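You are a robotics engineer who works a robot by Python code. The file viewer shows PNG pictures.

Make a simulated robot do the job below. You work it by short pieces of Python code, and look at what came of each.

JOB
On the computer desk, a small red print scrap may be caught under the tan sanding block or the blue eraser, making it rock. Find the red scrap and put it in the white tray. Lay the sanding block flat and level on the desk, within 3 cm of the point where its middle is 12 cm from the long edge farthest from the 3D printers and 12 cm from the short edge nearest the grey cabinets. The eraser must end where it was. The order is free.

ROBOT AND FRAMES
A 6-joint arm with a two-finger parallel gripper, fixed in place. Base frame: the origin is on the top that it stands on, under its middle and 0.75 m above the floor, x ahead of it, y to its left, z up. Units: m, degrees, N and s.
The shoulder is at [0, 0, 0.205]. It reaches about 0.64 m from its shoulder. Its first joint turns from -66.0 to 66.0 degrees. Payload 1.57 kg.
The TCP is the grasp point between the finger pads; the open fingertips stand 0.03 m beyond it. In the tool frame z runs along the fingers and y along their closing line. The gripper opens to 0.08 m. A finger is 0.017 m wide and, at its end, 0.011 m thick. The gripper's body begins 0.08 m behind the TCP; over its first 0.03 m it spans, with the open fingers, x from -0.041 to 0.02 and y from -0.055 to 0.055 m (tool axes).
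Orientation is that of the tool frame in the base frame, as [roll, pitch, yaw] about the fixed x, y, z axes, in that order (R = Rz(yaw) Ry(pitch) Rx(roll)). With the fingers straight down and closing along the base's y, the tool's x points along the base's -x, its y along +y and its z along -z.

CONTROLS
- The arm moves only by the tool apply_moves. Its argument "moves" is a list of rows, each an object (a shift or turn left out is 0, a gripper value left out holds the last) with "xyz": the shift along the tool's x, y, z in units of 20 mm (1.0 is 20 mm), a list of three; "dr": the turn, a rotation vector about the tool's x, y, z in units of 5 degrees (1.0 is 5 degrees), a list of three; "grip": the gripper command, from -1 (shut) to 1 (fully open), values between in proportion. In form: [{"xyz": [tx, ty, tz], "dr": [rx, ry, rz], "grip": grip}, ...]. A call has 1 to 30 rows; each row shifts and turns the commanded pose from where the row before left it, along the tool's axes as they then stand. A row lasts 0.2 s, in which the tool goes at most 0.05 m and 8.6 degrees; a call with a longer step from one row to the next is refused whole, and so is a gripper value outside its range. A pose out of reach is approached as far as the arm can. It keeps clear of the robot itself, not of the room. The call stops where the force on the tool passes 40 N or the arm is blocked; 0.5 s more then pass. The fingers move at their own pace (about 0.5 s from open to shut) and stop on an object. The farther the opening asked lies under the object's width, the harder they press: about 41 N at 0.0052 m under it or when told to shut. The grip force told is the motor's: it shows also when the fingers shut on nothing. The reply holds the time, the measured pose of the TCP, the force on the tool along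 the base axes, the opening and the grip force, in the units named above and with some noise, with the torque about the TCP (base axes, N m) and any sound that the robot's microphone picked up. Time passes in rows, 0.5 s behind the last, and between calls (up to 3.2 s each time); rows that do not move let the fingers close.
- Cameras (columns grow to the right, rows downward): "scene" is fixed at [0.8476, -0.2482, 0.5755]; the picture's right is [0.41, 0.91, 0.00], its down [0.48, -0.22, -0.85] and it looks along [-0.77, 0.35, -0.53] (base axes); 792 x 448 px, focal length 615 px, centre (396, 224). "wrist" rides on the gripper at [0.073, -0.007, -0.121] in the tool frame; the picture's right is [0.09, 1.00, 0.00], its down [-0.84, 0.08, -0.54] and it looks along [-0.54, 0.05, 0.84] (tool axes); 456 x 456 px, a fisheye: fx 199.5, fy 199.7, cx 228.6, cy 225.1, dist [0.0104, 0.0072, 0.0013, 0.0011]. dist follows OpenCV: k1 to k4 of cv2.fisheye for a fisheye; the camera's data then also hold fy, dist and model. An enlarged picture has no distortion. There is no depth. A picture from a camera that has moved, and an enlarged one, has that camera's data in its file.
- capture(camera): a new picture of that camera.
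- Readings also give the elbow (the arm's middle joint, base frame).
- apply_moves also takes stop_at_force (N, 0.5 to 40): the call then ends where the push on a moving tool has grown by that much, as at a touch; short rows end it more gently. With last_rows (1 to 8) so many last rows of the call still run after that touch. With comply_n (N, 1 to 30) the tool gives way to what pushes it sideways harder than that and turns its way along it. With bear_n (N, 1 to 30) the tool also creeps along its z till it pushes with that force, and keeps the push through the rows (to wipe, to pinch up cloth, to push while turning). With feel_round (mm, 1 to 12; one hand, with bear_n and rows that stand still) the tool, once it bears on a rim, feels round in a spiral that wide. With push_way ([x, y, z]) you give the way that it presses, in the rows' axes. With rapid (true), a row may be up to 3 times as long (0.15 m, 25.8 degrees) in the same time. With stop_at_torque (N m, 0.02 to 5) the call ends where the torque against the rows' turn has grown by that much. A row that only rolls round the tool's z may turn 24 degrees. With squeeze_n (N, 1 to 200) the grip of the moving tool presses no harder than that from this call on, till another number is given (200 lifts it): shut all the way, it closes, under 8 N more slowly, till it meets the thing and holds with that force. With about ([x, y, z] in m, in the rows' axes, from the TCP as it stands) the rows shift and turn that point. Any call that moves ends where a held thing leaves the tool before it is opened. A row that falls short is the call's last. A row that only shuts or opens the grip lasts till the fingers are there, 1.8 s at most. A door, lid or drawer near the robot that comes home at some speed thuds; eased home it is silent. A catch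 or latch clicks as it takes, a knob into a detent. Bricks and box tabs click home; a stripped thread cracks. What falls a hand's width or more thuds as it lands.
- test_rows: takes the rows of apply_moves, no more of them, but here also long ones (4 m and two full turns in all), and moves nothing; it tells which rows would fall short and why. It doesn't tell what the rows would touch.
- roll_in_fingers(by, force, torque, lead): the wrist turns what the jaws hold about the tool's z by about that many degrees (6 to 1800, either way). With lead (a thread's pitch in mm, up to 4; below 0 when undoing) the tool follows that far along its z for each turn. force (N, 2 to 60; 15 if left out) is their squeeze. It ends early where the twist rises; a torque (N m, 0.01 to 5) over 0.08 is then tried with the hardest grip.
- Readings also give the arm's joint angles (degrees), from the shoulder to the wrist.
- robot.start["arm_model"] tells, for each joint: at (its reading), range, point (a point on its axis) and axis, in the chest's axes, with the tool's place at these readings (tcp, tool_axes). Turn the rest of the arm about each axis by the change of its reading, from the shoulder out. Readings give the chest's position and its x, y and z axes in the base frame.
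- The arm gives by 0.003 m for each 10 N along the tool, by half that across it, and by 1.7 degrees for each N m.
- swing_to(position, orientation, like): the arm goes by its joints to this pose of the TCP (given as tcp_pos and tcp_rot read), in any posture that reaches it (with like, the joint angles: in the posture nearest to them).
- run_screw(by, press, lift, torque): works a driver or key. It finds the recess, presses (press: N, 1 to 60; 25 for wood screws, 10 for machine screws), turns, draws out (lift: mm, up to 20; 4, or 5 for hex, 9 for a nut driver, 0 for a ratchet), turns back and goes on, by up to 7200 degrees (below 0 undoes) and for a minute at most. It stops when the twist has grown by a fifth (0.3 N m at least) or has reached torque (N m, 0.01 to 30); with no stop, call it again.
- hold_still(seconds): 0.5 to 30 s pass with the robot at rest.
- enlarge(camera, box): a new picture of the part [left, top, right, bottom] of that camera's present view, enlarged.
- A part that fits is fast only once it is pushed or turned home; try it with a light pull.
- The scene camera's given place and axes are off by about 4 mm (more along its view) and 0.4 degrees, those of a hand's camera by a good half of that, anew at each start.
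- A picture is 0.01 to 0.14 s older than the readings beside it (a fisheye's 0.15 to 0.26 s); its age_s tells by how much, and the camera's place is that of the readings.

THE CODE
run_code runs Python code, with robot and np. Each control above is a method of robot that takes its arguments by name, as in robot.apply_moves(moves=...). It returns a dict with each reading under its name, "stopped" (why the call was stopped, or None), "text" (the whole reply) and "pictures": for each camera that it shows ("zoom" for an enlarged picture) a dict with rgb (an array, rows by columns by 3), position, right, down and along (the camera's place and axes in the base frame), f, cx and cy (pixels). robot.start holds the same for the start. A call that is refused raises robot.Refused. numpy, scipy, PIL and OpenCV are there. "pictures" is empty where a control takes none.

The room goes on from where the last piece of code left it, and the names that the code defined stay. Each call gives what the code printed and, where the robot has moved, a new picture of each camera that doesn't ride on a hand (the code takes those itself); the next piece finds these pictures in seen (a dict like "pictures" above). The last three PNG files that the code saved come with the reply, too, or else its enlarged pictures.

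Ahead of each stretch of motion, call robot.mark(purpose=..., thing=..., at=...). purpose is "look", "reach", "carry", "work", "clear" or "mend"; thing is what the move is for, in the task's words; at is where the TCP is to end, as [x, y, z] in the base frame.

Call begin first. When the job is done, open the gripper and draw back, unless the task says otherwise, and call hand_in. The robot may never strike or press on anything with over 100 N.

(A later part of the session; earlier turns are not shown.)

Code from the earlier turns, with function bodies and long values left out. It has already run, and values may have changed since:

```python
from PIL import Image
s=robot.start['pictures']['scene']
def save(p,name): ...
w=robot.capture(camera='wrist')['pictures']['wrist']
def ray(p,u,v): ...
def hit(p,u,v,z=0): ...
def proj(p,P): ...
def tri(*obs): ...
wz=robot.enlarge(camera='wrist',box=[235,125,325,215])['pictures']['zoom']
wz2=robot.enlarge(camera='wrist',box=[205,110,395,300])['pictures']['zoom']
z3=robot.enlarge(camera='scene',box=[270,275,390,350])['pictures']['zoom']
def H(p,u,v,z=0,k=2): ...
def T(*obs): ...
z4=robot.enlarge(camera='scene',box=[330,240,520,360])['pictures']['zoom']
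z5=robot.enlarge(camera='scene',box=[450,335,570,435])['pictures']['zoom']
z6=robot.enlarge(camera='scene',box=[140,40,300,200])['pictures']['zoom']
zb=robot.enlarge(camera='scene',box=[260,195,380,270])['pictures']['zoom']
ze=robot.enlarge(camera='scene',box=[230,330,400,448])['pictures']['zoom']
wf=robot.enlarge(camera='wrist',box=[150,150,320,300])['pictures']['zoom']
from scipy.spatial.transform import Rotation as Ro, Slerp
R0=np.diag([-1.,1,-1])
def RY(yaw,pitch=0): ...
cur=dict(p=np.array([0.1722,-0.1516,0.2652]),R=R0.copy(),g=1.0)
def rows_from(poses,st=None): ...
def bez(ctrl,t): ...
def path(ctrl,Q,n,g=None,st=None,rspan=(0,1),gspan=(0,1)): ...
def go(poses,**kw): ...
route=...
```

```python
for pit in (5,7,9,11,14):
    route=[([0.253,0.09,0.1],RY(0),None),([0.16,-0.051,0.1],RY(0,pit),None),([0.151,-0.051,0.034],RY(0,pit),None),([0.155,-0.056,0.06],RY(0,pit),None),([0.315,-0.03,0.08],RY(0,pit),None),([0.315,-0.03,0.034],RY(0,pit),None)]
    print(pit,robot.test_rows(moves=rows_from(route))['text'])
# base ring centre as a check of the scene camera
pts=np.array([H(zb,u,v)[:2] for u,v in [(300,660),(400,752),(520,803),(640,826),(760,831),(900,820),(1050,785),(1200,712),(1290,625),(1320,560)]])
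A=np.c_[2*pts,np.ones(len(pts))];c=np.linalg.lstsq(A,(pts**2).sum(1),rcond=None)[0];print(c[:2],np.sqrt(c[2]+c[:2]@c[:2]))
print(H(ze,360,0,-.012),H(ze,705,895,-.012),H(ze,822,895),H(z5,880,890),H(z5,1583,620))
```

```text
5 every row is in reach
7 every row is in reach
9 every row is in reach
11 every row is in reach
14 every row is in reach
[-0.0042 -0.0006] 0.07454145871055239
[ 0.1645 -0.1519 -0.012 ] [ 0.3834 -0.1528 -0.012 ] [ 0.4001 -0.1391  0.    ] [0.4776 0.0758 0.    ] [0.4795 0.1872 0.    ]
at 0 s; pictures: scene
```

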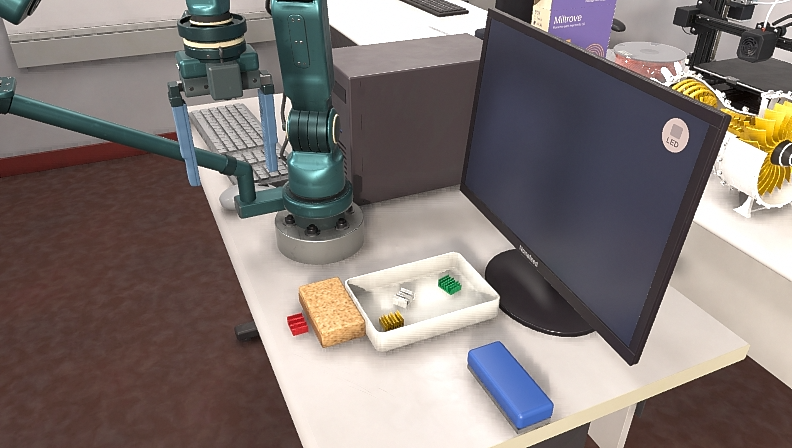

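```python
robot.mark(purpose='reach',thing='red print scrap',at=[0.200,-0.101,0.033])
r=go(path([[0.2,-0.101,0.17],[0.2,-0.101,0.075]],RY(90),14,0.25))
w1=robot.capture(camera='wrist')['pictures']['wrist']; Image.fromarray(w1['rgb']).resize((912,912),Image.LANCZOS).save('w1.png')
u,v=proj(w1,[0.2,-0.1,0.02]);print(u,v)
w1z=robot.enlarge(camera='wrist',box=[int(u-60),int(v-60),int(u+60),int(v+60)])['pictures']['zoom']; Image.fromarray(w1z['rgb']).resize((912,912),Image.LANCZOS).save('w1z.png')
s1=robot.enlarge(camera='scene',box=[240,250,400,350])['pictures']['zoom']; Image.fromarray(s1['rgb']).resize((1584,896),Image.LANCZOS).save('s1.png')
```

```text
time: 3.6
tcp_pos: [0.2003, -0.1022, 0.0754]
tcp_rot: [179.9, 0.0, -90.0]
contact_force: [-0.1, -0.2, 0.1]
torque: [0.0, 0.02, 0.01]
grip_width: 0.049
grasp_force: 0.2
joint angles: [16.4, 13.8, 0.0, 125.4, -0.1, 41.0, -106.4]
elbow: [0.0731, -0.0212, 0.4221]
joints allow a turn about the tool's z of: [280.0, -60.0]
chest position: [0.0001, 0.0006, 0.2051]
chest axes: [[1.0, 0.0, 0.0], [0.0, 1.0, 0.0], [0.0, 0.0, 1.0]]
230.11281203626345 191.79319753951472
at 4 s; pictures: scene, w1.png, w1z.png, s1.png
```

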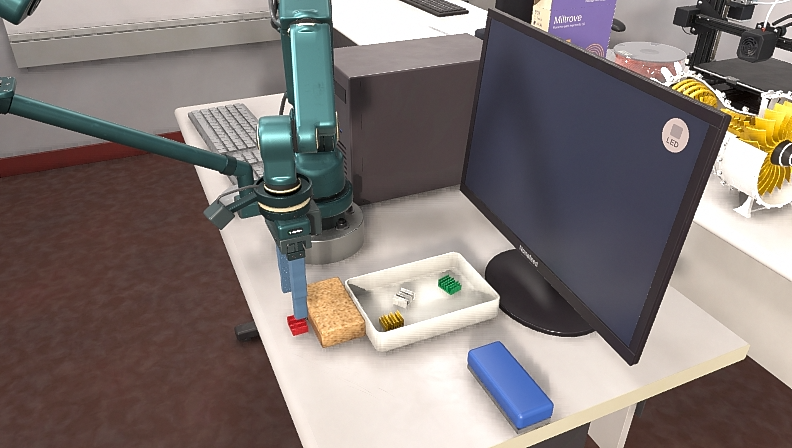

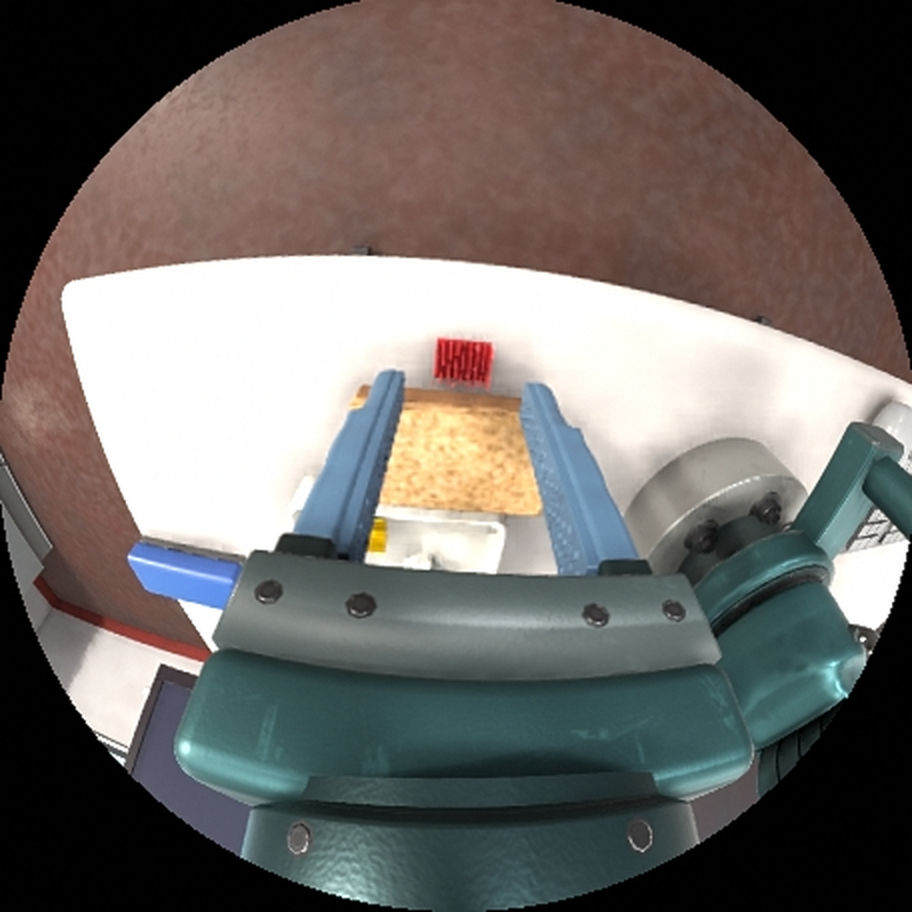

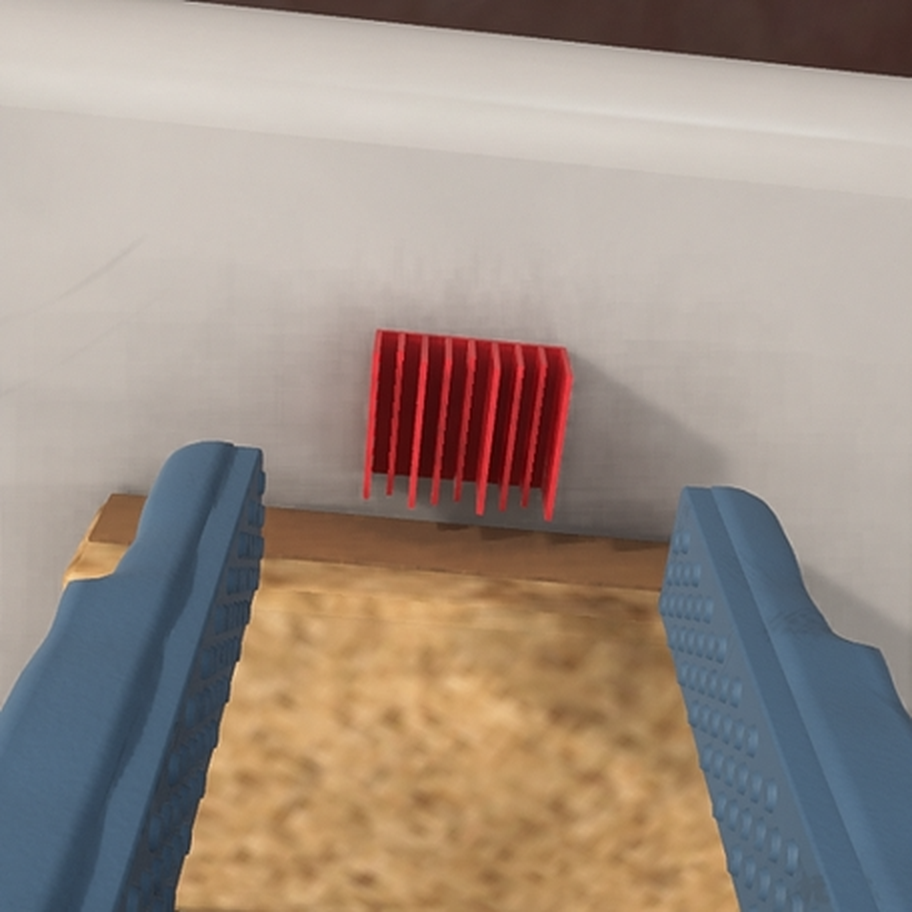

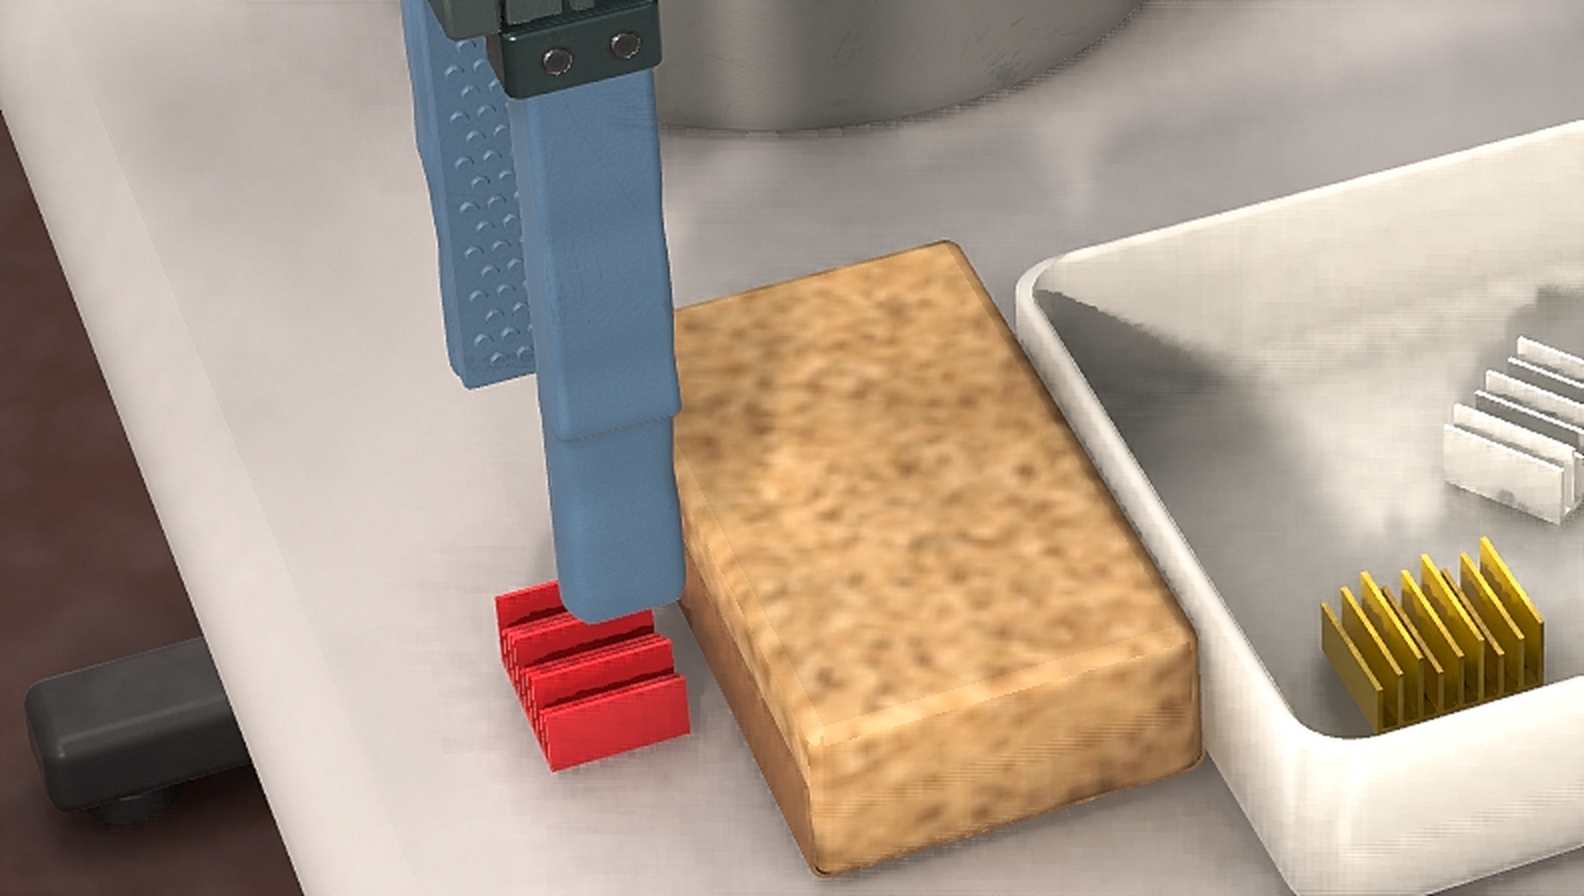

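```python
print('scrap',H(w1z,377,330),H(w1z,567,348),H(w1z,372,472),H(w1z,547,487))
print('block',H(w1z,110,494),H(w1z,670,545))
print('fingertips',H(w1z,261,449,.0454),H(w1z,684,488,.0454),H(w1z,659,608,.0454),H(w1z,262,565,.0454))
print('edge',H(w1z,190,0,-.012),H(w1z,911,77,-.012))
ca=robot.enlarge(camera='wrist',box=[0,200,70,330])['pictures']['zoom']; Image.fromarray(ca['rgb']).resize((912,912),Image.LANCZOS).save('ca.png')
w1t=robot.enlarge(camera='wrist',box=[225,230,285,290])['pictures']['zoom']; Image.fromarray(w1t['rgb']).resize((912,912),Image.LANCZOS).save('w1t.png')
w1e=robot.enlarge(camera='wrist',box=[55,250,125,320])['pictures']['zoom']; Image.fromarray(w1e['rgb']).resize((912,912),Image.LANCZOS).save('w1e.png')
```

```text
scrap [ 0.2127 -0.1157  0.    ] [ 0.185  -0.1156  0.    ] [ 0.2121 -0.0938  0.    ] [ 0.185  -0.0937  0.    ]
block [ 0.2523 -0.0865  0.    ] [ 0.1643 -0.0857  0.    ]
fingertips [ 0.2245 -0.1143  0.0454] [ 0.1743 -0.114   0.0454] [ 0.1744 -0.0978  0.0454] [ 0.2241 -0.0993  0.0454]
edge [ 0.2411 -0.1546 -0.012 ] [ 0.141  -0.1542 -0.012 ]
at 4 s; pictures: ca.png, w1t.png, w1e.png
```

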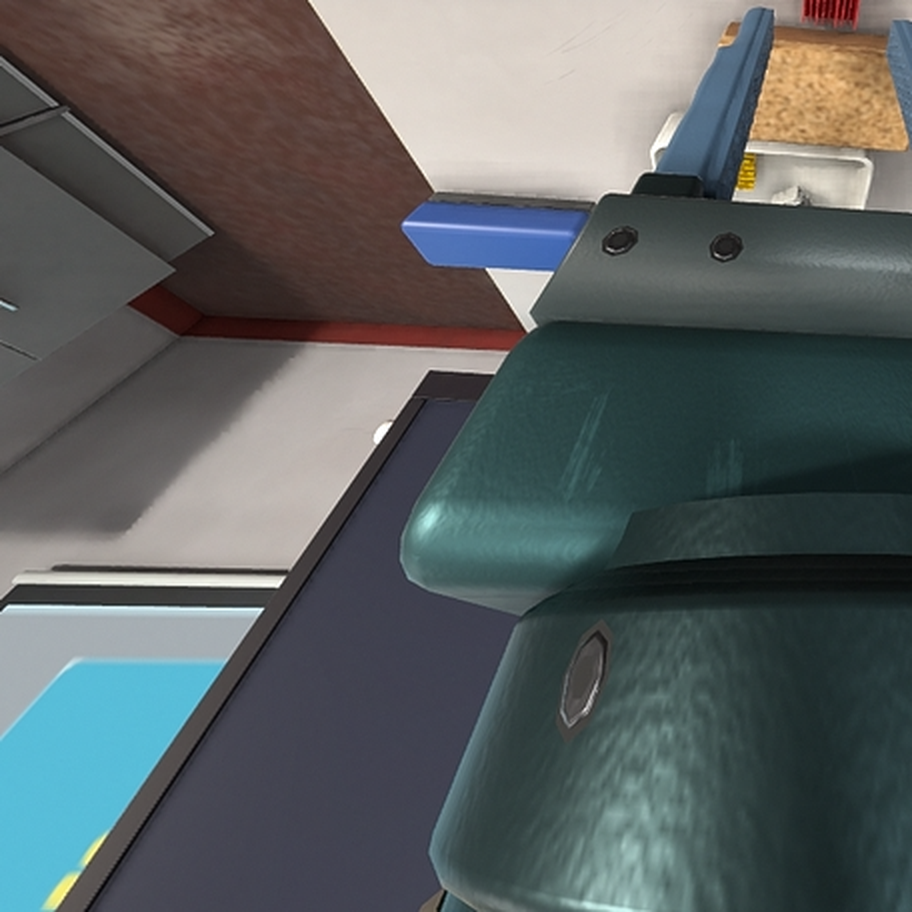

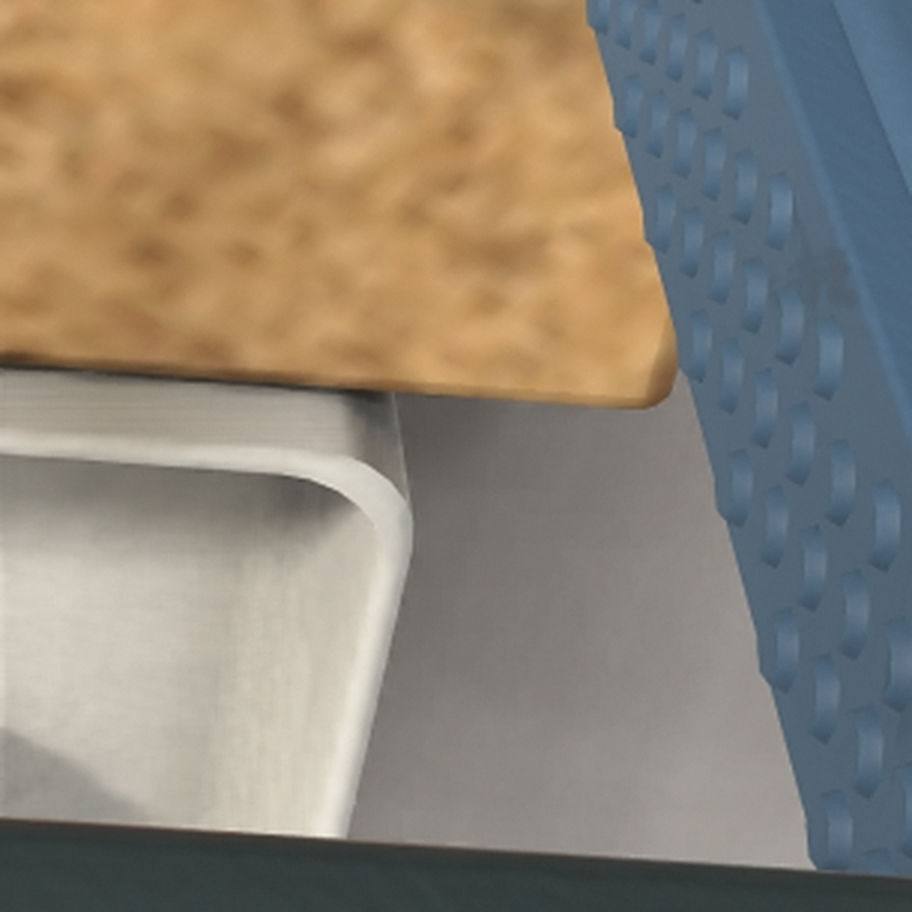

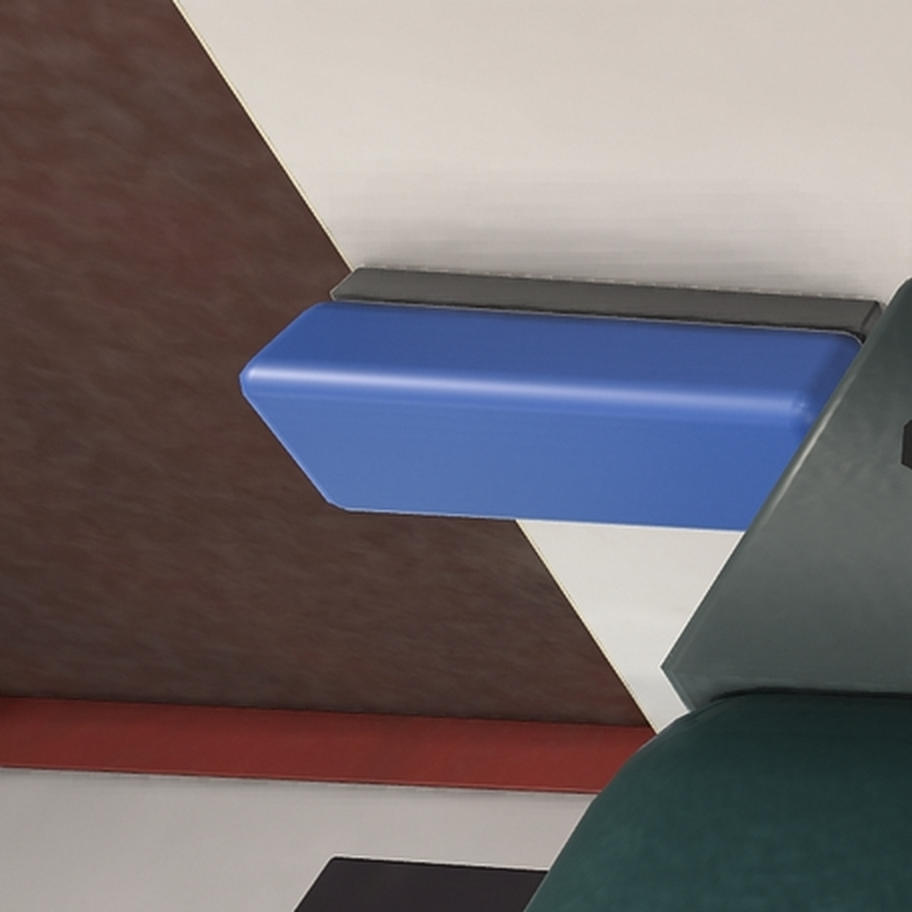

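```python
print('block end',H(w1t,680,360,.026),H(w1t,600,405,.027),'tray',H(w1t,412,540,.034),H(w1t,347,835,.034),H(w1t,200,442,.034))
cur['p']=np.array([0.2002,-0.102,0.0753])
ps=path([[0.2,-0.101,0.033]],RY(90),5)
ps.append((ps[-1][0],ps[-1][1],-1))
r=go(ps,squeeze_n=10)
w2z=robot.enlarge(camera='wrist',box=[170,140,290,260])['pictures']['zoom']; Image.fromarray(w2z['rgb']).resize((912,912),Image.LANCZOS).save('w2z.png')
s2=robot.enlarge(camera='scene',box=[240,260,400,360])['pictures']['zoom']; save(s2,'s2.png')
```

```text
block end [ 0.1454 -0.03    0.026 ] [ 0.1511 -0.0256  0.027 ] tray [ 0.1655 -0.0164  0.034 ] [0.1655 0.0186 0.034 ] [ 0.1835 -0.0253  0.034 ]
time: 6.7
tcp_pos: [0.1995, -0.1013, 0.0333]
tcp_rot: [179.9, 0.0, -90.1]
contact_force: [0.1, 0.7, -0.4]
torque: [0.01, 0.0, 0.0]
grip_width: 0.0275
grasp_force: 7.5
joint angles: [16.4, 22.4, 0.0, 129.3, -0.1, 28.5, -106.1]
elbow: [0.1039, -0.0312, 0.407]
joints allow a turn about the tool's z of: [280.0, -60.0]
chest position: [0.0001, 0.0006, 0.2051]
chest axes: [[1.0, 0.0, 0.0], [0.0, 1.0, 0.0], [0.0, 0.0, 1.0]]
at 7 s; pictures: scene, w2z.png, s2.png
```

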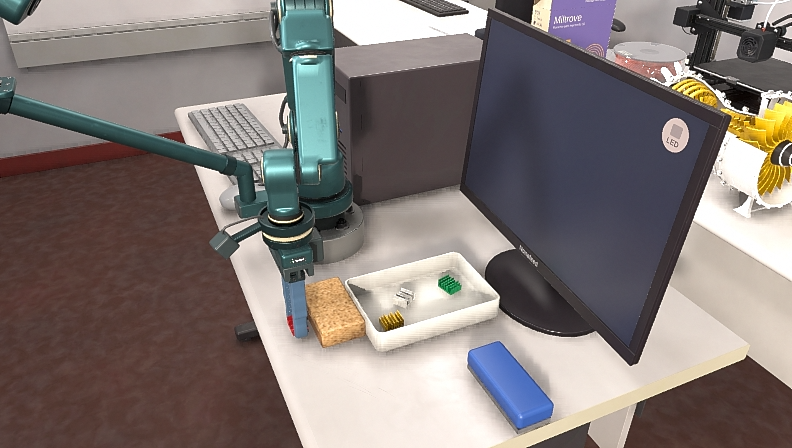

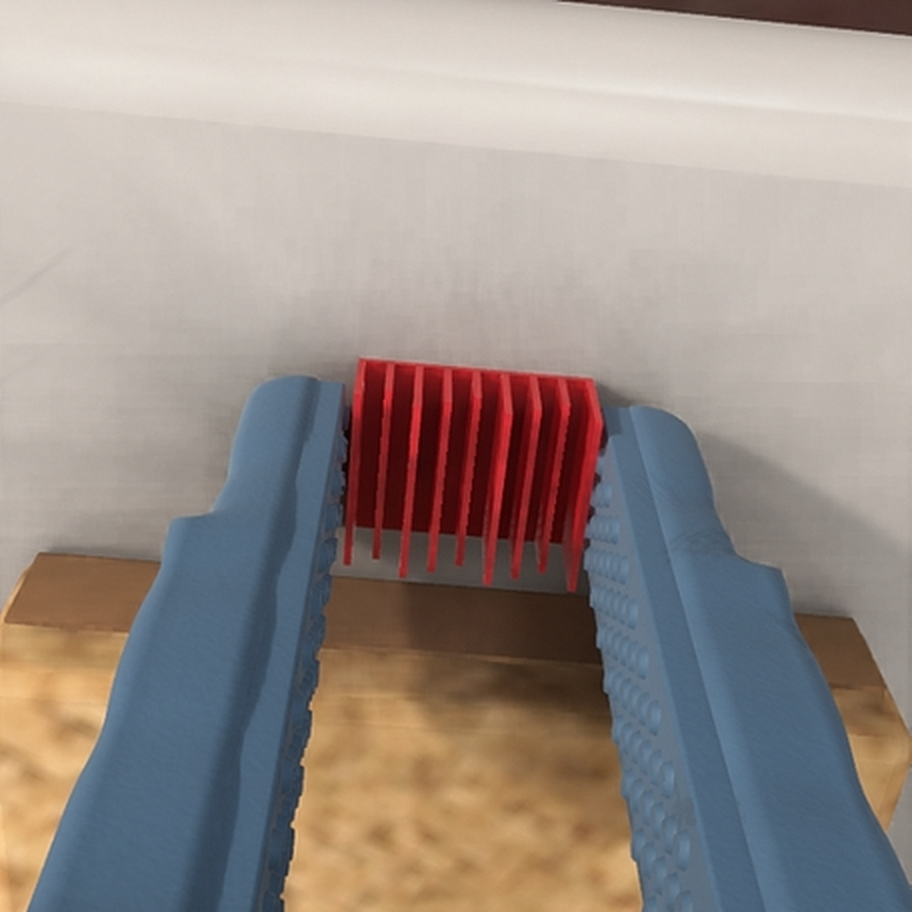

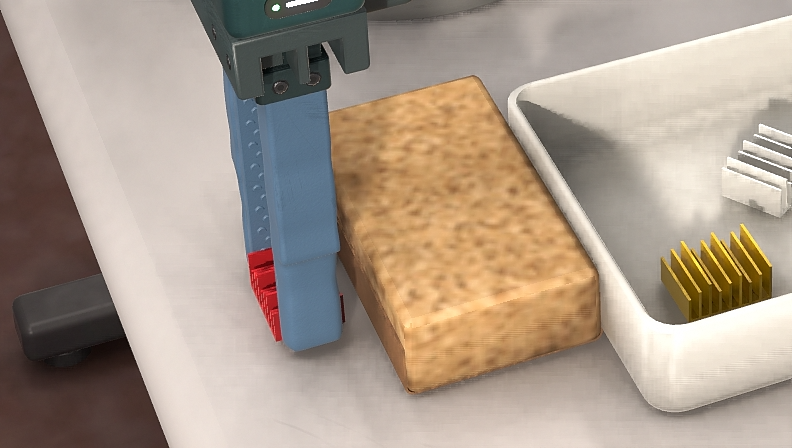

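```python
print('monitor top left',hit(s,489,10,.3625))
A=[0.2,-0.101];B=[0.258,0.088]
ps=path([A+[0.10],A+[0.15],B+[0.15],B+[0.10],B+[0.043]],RY(0),20,rspan=(0.17,0.85))
rr=rows_from(ps);print(max(np.linalg.norm(x['xyz']) for x in rr)*.02,max(np.linalg.norm(x['dr']) for x in rr)*5)
print(np.array([p for p,_,_ in ps]))
t=robot.test_rows(moves=rr)['text'];print(t)
if 'every row' in t and hit(s,489,10,.3625)[1]>0.2:
    robot.mark(purpose='carry',thing='red print scrap',at=B+[0.036])
    r=go(ps)
    if not r['stopped']:
        r=go([(np.array(B+[z]),RY(0),None) for z in (0.040,0.038,0.037,0.036,0.035)],stop_at_force=2.5)
    w3z=robot.enlarge(camera='wrist',box=[150,110,310,270])['pictures']['zoom']; Image.fromarray(w3z['rgb']).resize((912,912),Image.LANCZOS).save('w3z.png')
    w3=robot.capture(camera='wrist')['pictures']['wrist']; Image.fromarray(w3['rgb']).resize((912,912),Image.LANCZOS).save('w3.png')
    s3=robot.enlarge(camera='scene',box=[330,240,520,360])['pictures']['zoom']; save(s3,'s3.png')
```

```text
monitor top left [0.0424 0.2709 0.3625]
0.02429463035795986 7.926292489314056
[[ 0.2    -0.101   0.0404]
 [ 0.2001 -0.1007  0.0503]
 [ 0.2004 -0.0997  0.0621]
 [ 0.2012 -0.097   0.0751]
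 [ 0.2029 -0.0916  0.0882]
 [ 0.2057 -0.0823  0.1007]
 [ 0.2099 -0.0688  0.1116]
 [ 0.2154 -0.0509  0.12  ]
 [ 0.2219 -0.0296  0.1254]
 [ 0.229  -0.0065  0.1274]
 [ 0.2361  0.0166  0.1258]
 [ 0.2426  0.0379  0.1209]
 [ 0.2481  0.0558  0.1131]
 [ 0.2523  0.0693  0.1031]
 [ 0.2551  0.0786  0.0917]
 [ 0.2568  0.084   0.0798]
 [ 0.2576  0.0867  0.0683]
 [ 0.2579  0.0877  0.0579]
 [ 0.258   0.088   0.0493]
 [ 0.258   0.088   0.043 ]]
every row is in reach
time: 11.2
tcp_pos: [0.2577, 0.09, 0.042]
tcp_rot: [179.9, 0.2, -180.0]
contact_force: [0.0, -0.6, 0.2]
torque: [0.05, -0.01, 0.04]
grip_width: 0.0275
grasp_force: 7.2
joint angles: [-27.7, 28.7, 0.0, 112.9, 0.1, 38.2, 27.7]
elbow: [0.1162, 0.0591, 0.391]
joints allow a turn about the tool's z of: [140.0, -200.0]
chest position: [0.0001, 0.0006, 0.2051]
chest axes: [[1.0, 0.0, 0.0], [0.0, 1.0, 0.0], [0.0, 0.0, 1.0]]
time: 12.6
tcp_pos: [0.2575, 0.0882, 0.0374]
tcp_rot: [179.8, 0.2, -180.0]
contact_force: [0.4, 0.0, 0.8]
torque: [-0.02, 0.03, 0.0]
grip_width: 0.0275
grasp_force: 7.7
joint angles: [-27.6, 29.7, 0.0, 113.0, 0.1, 37.1, 27.6]
elbow: [0.1185, 0.0606, 0.3903]
joints allow a turn about the tool's z of: [140.0, -200.0]
chest position: [0.0001, 0.0006, 0.2051]
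chest axes: [[1.0, 0.0, 0.0], [0.0, 1.0, 0.0], [0.0, 0.0, 1.0]]
stopped in row 5: the force on the tool changed by as much as was asked; the commanded pose now lies on the row's line, as far along as the tool got
at 13 s; pictures: scene, w3z.png, w3.png, s3.png
```

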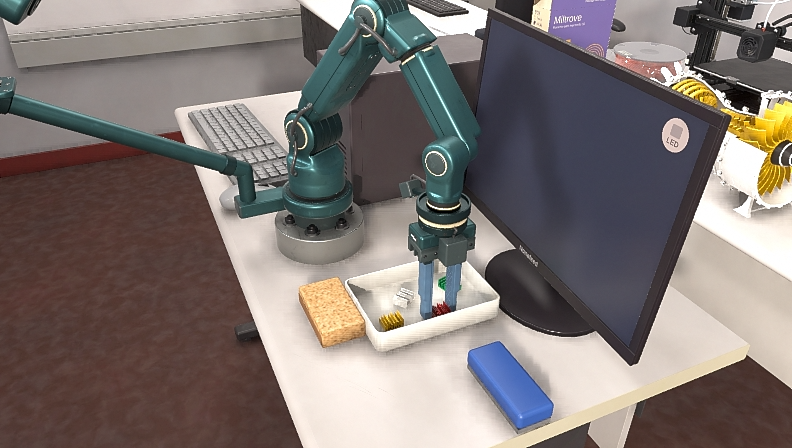

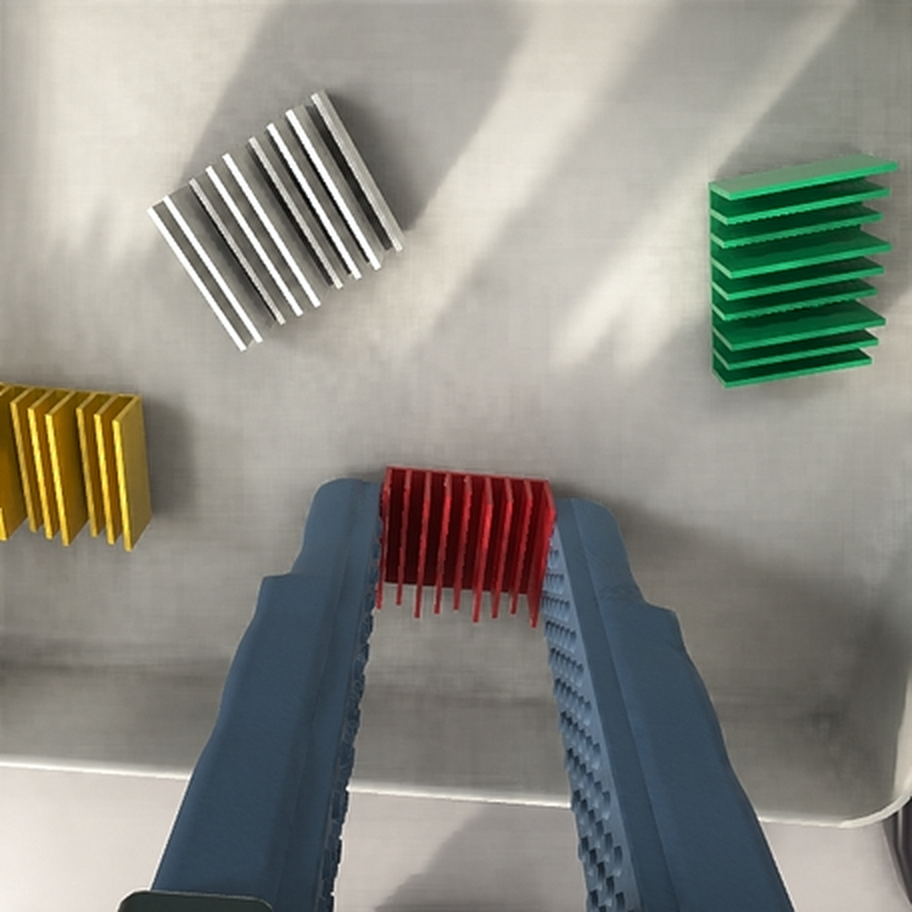

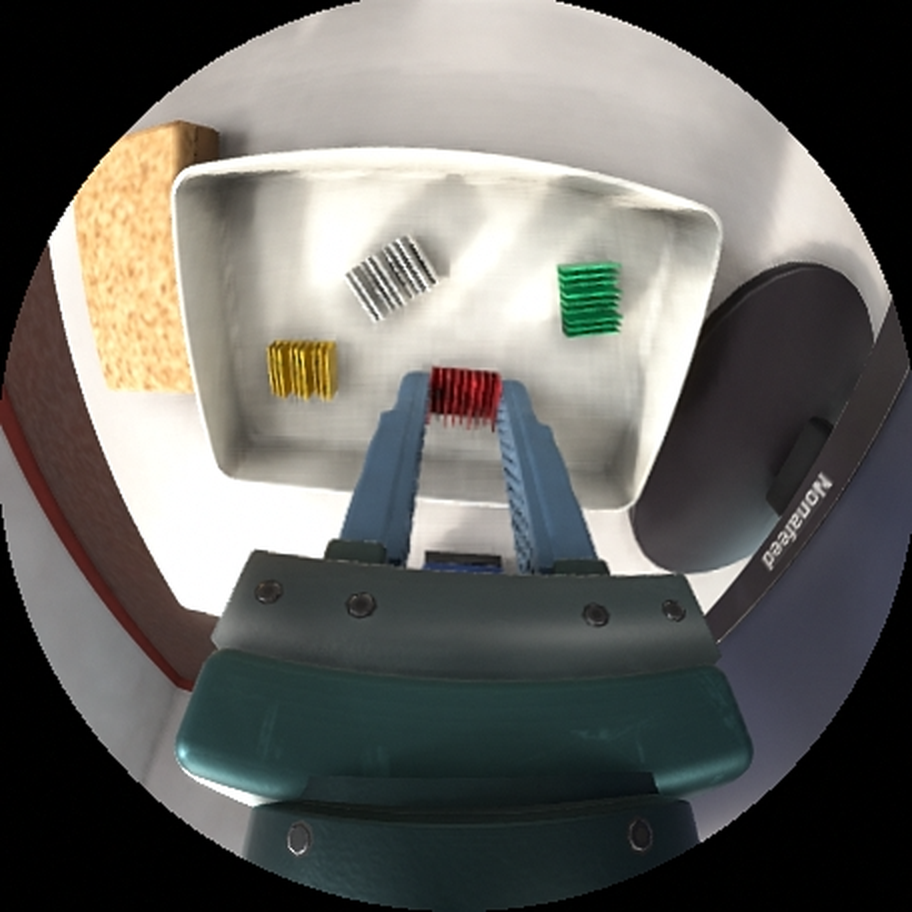

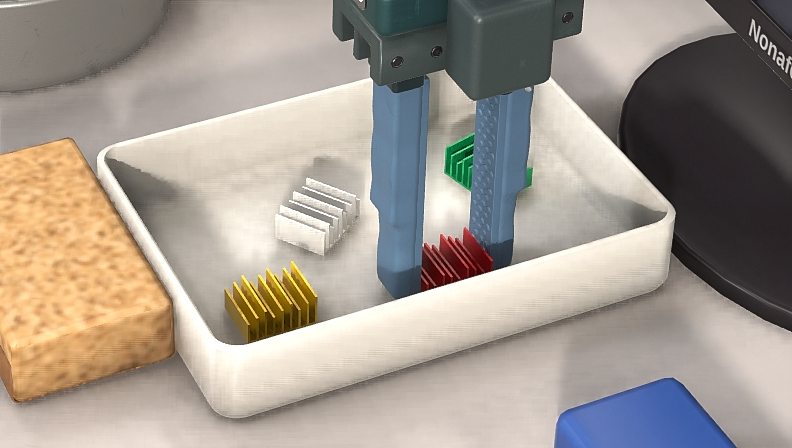

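```python
cur['p']=np.array([0.2578,0.0881,0.0370])
PIT=6; tp=np.tan(np.radians(PIT))
G=np.array([0.154,-0.0515,0.034])
def up(h): return G+np.array([tp*h,0,h])
st=dict(cur,g=0.1)
ps=path([B+[0.10],B+[0.15],up(0.115),up(0.085),up(0.042)],RY(0,PIT),15,1.0,st=st,rspan=(0.2,0.85),gspan=(0.25,0.7))
t=robot.test_rows(moves=rows_from(ps+[(G,RY(0,PIT),None)]))['text'];print(t)
if 'every row' in t:
    robot.mark(purpose='clear',thing='red print scrap',at=B+[0.037])
    r=go([(cur['p'],cur['R'],0.1)])
    robot.mark(purpose='reach',thing='tan sanding block',at=G.tolist())
    r=go(ps)
    w4z=robot.enlarge(camera='wrist',box=[160,130,310,280])['pictures']['zoom']; Image.fromarray(w4z['rgb']).resize((912,912),Image.LANCZOS).save('w4z.png')
    w4=robot.capture(camera='wrist')['pictures']['wrist']; Image.fromarray(w4['rgb']).resize((912,912),Image.LANCZOS).save('w4.png')
    s4=robot.enlarge(camera='scene',box=[260,220,480,360])['pictures']['zoom']; Image.fromarray(s4['rgb']).resize((1584,896),Image.LANCZOS).save('s4.png')
```

```text
every row is in reach
time: 13.2
tcp_pos: [0.2575, 0.0882, 0.0374]
tcp_rot: [179.9, 0.2, -180.0]
contact_force: [0.1, 0.9, -0.4]
mean force: [-0.12, -0.21, -0.07]
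torque: [-0.02, -0.02, 0.02]
grip_width: 0.0448
grasp_force: 0.0
joint angles: [-27.6, 29.7, 0.0, 113.0, 0.1, 37.1, 27.6]
elbow: [0.1185, 0.0606, 0.3903]
joints allow a turn about the tool's z of: [140.0, -200.0]
chest position: [0.0001, 0.0006, 0.2051]
chest axes: [[1.0, 0.0, 0.0], [0.0, 1.0, 0.0], [0.0, 0.0, 1.0]]
time: 16.8
tcp_pos: [0.1567, -0.0519, 0.0759]
tcp_rot: [179.8, -5.9, 180.0]
contact_force: [0.4, 0.2, -0.4]
torque: [-0.02, 0.03, -0.01]
grip_width: 0.0775
grasp_force: 0.1
joint angles: [3.9, 6.0, 0.0, 136.8, -0.3, 43.1, -3.7]
elbow: [0.0471, -0.0048, 0.4258]
joints allow a turn about the tool's z of: [170.0, -170.0]
chest position: [0.0001, 0.0006, 0.2051]
chest axes: [[1.0, 0.0, 0.0], [0.0, 1.0, 0.0], [0.0, 0.0, 1.0]]
at 17 s; pictures: scene, w4z.png, w4.png, s4.png
```

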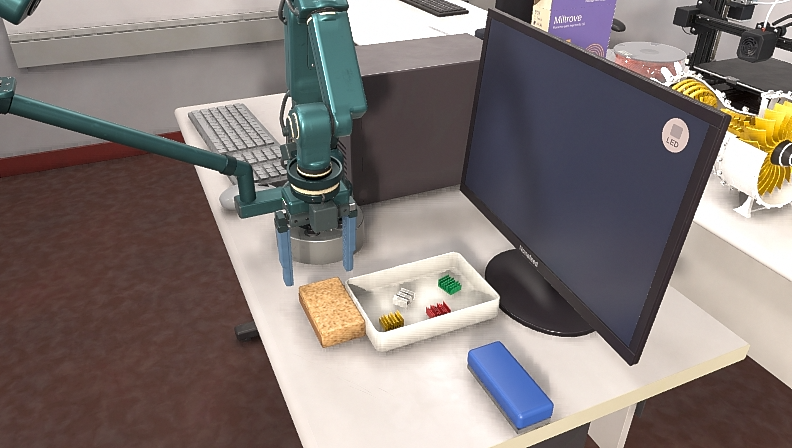

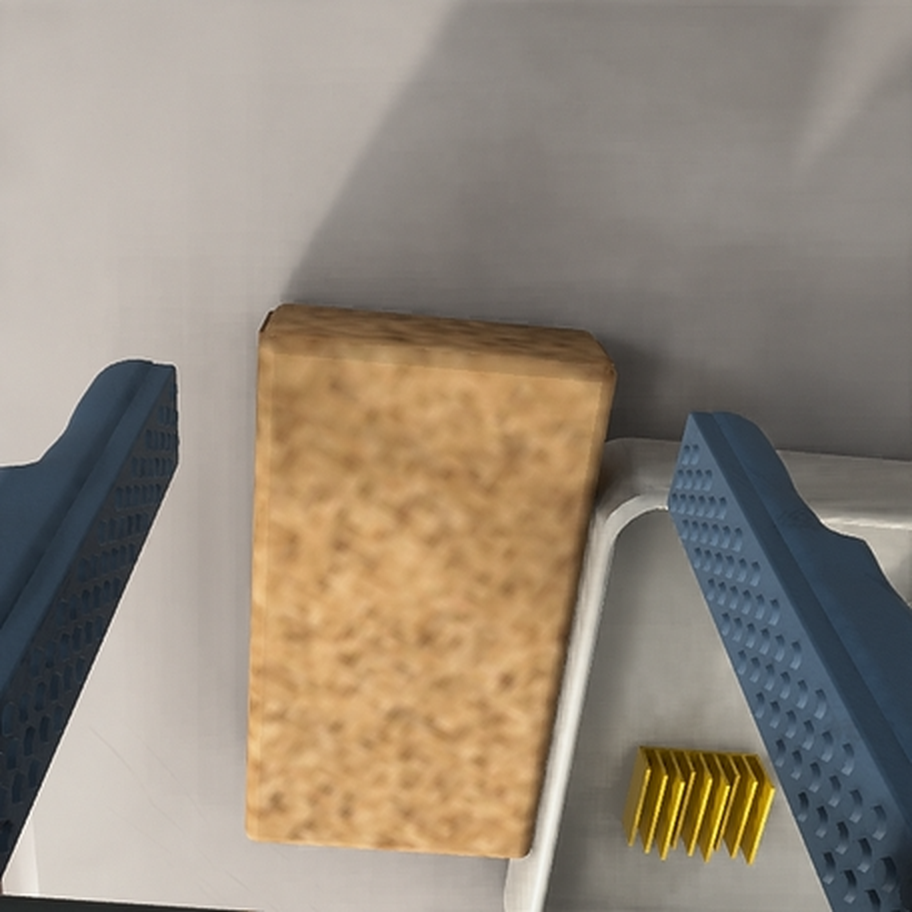

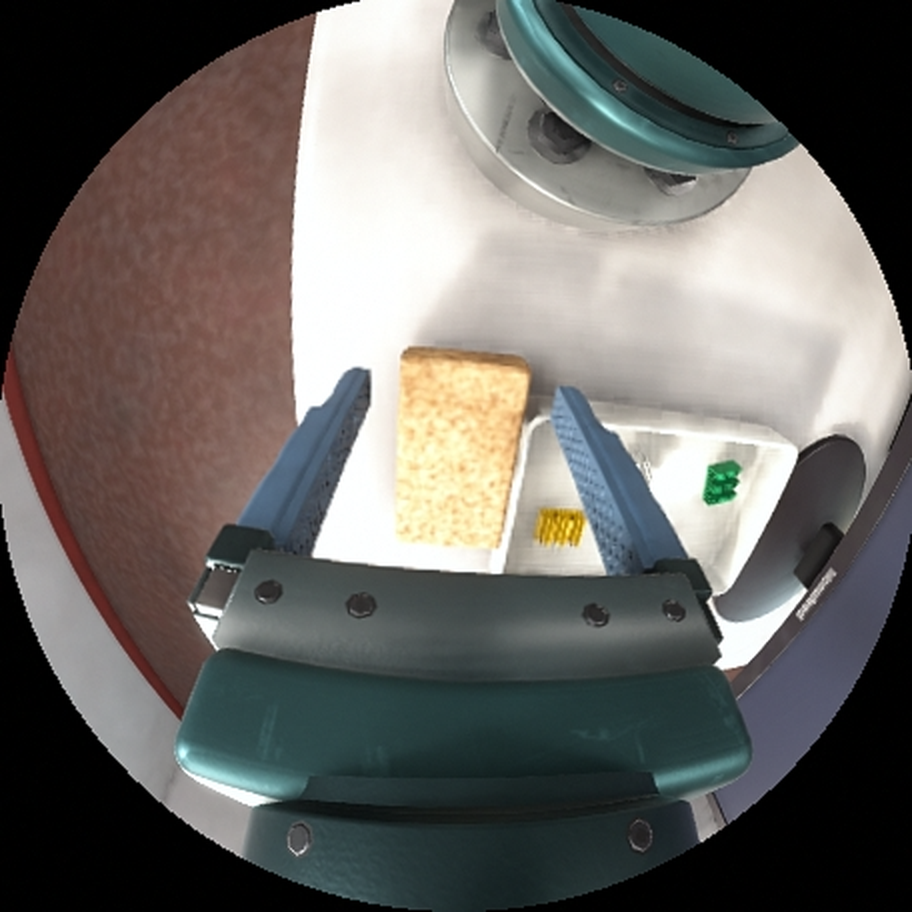

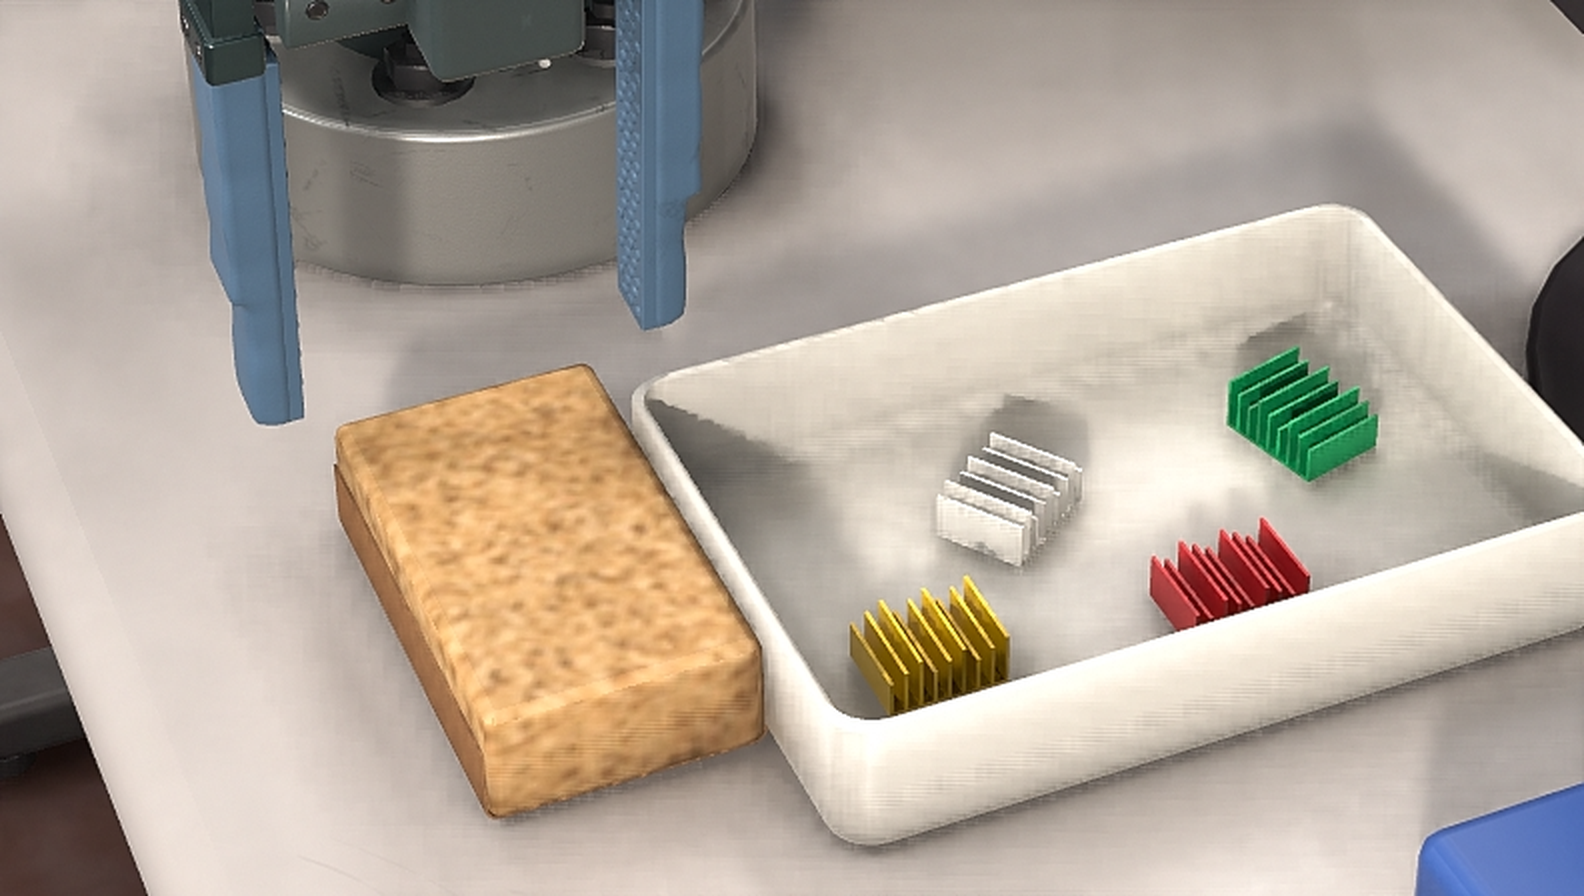

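```python
print('block bottom',H(w4z,278,304),H(w4z,588,330),H(w4z,271,311))
print('block top',H(w4z,259,345,.026),H(w4z,616,374,.026),H(w4z,246,836,.026),H(w4z,531,853,.026))
print('tray bottom',H(w4z,635,437),H(w4z,910,459),'rim',H(w4z,660,492,.034),H(w4z,900,514,.034),H(w4z,570,655,.034))
print('finger R',H(w4z,691,412,.047),H(w4z,667,505,.0452),'L',H(w4z,175,366,.047),H(w4z,179,462,.0452))
print('scene finger',H(s4,644,330,.0452),H(s4,303,417,.0452),'tray rim',H(s4,700,361,.034),'block',H(s4,460,392,.027))
print(T((s4,644,330,2),(w4z,667,505,2)))
```

```text
block bottom [ 0.1439 -0.0788  0.    ] [ 0.1437 -0.0193  0.    ] [ 0.1453 -0.0801  0.    ]
block top [ 0.1452 -0.0794  0.026 ] [ 0.1449 -0.0184  0.026 ] [ 0.2509 -0.0795  0.026 ] [ 0.2507 -0.0182  0.026 ]
tray bottom [ 0.1642 -0.0063  0.    ] [0.164  0.0508 0.    ] rim [ 0.1627 -0.009   0.034 ] [0.1632 0.0338 0.034 ] [ 0.1963 -0.0194  0.034 ]
finger R [ 0.1444 -0.0107  0.047 ] [ 0.1606 -0.0108  0.0452] L [ 0.144  -0.0895  0.047 ] [ 0.1599 -0.0894  0.0452]
scene finger [ 0.1598 -0.0135  0.0452] [ 0.159  -0.0932  0.0452] tray rim [ 0.1618 -0.0011  0.034 ] block [ 0.1412 -0.0524  0.027 ]
(array([ 0.1601, -0.0123,  0.0458]), [np.float64(0.0013277240634664907), np.float64(0.00132772406346647)])
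at 17 s; pictures: none, as the robot has not moved
```

```python
cur['p']=np.array([0.1575,-0.0517,0.0759])
ps=path([G],RY(0,PIT),6)
r=go(ps,stop_at_force=4)
if not r['stopped']:
    r=go([(cur['p'],cur['R'],-1)],squeeze_n=35)
w5z=robot.enlarge(camera='wrist',box=[155,135,315,295])['pictures']['zoom']; Image.fromarray(w5z['rgb']).resize((912,912),Image.LANCZOS).save('w5z.png')
s5=robot.enlarge(camera='scene',box=[260,220,480,360])['pictures']['zoom']; Image.fromarray(s5['rgb']).resize((1584,896),Image.LANCZOS).save('s5.png')
```

```text
time: 19.0
tcp_pos: [0.1543, -0.0521, 0.0341]
tcp_rot: [179.8, -5.9, 180.0]
contact_force: [0.5, -0.3, 0.3]
torque: [0.02, -0.03, 0.02]
grip_width: 0.0775
grasp_force: 0.0
joint angles: [3.9, 15.9, 0.0, 141.9, -0.4, 28.1, -3.4]
elbow: [0.0835, -0.0045, 0.4171]
joints allow a turn about the tool's z of: [170.0, -170.0]
chest position: [0.0001, 0.0006, 0.2051]
chest axes: [[1.0, 0.0, 0.0], [0.0, 1.0, 0.0], [0.0, 0.0, 1.0]]
time: 20.0
tcp_pos: [0.1542, -0.0521, 0.0339]
tcp_rot: [179.8, -5.9, 180.0]
contact_force: [-0.4, -0.8, 0.5]
mean force: [0.08, -0.01, 0.1]
torque: [0.0, -0.01, -0.05]
grip_width: 0.0609
grasp_force: 33.2
joint angles: [3.9, 16.0, 0.0, 142.0, -0.4, 28.0, -3.5]
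elbow: [0.0835, -0.0045, 0.4171]
joints allow a turn about the tool's z of: [170.0, -170.0]
chest position: [0.0001, 0.0006, 0.2051]
chest axes: [[1.0, 0.0, 0.0], [0.0, 1.0, 0.0], [0.0, 0.0, 1.0]]
at 20 s; pictures: scene, w5z.png, s5.png
```

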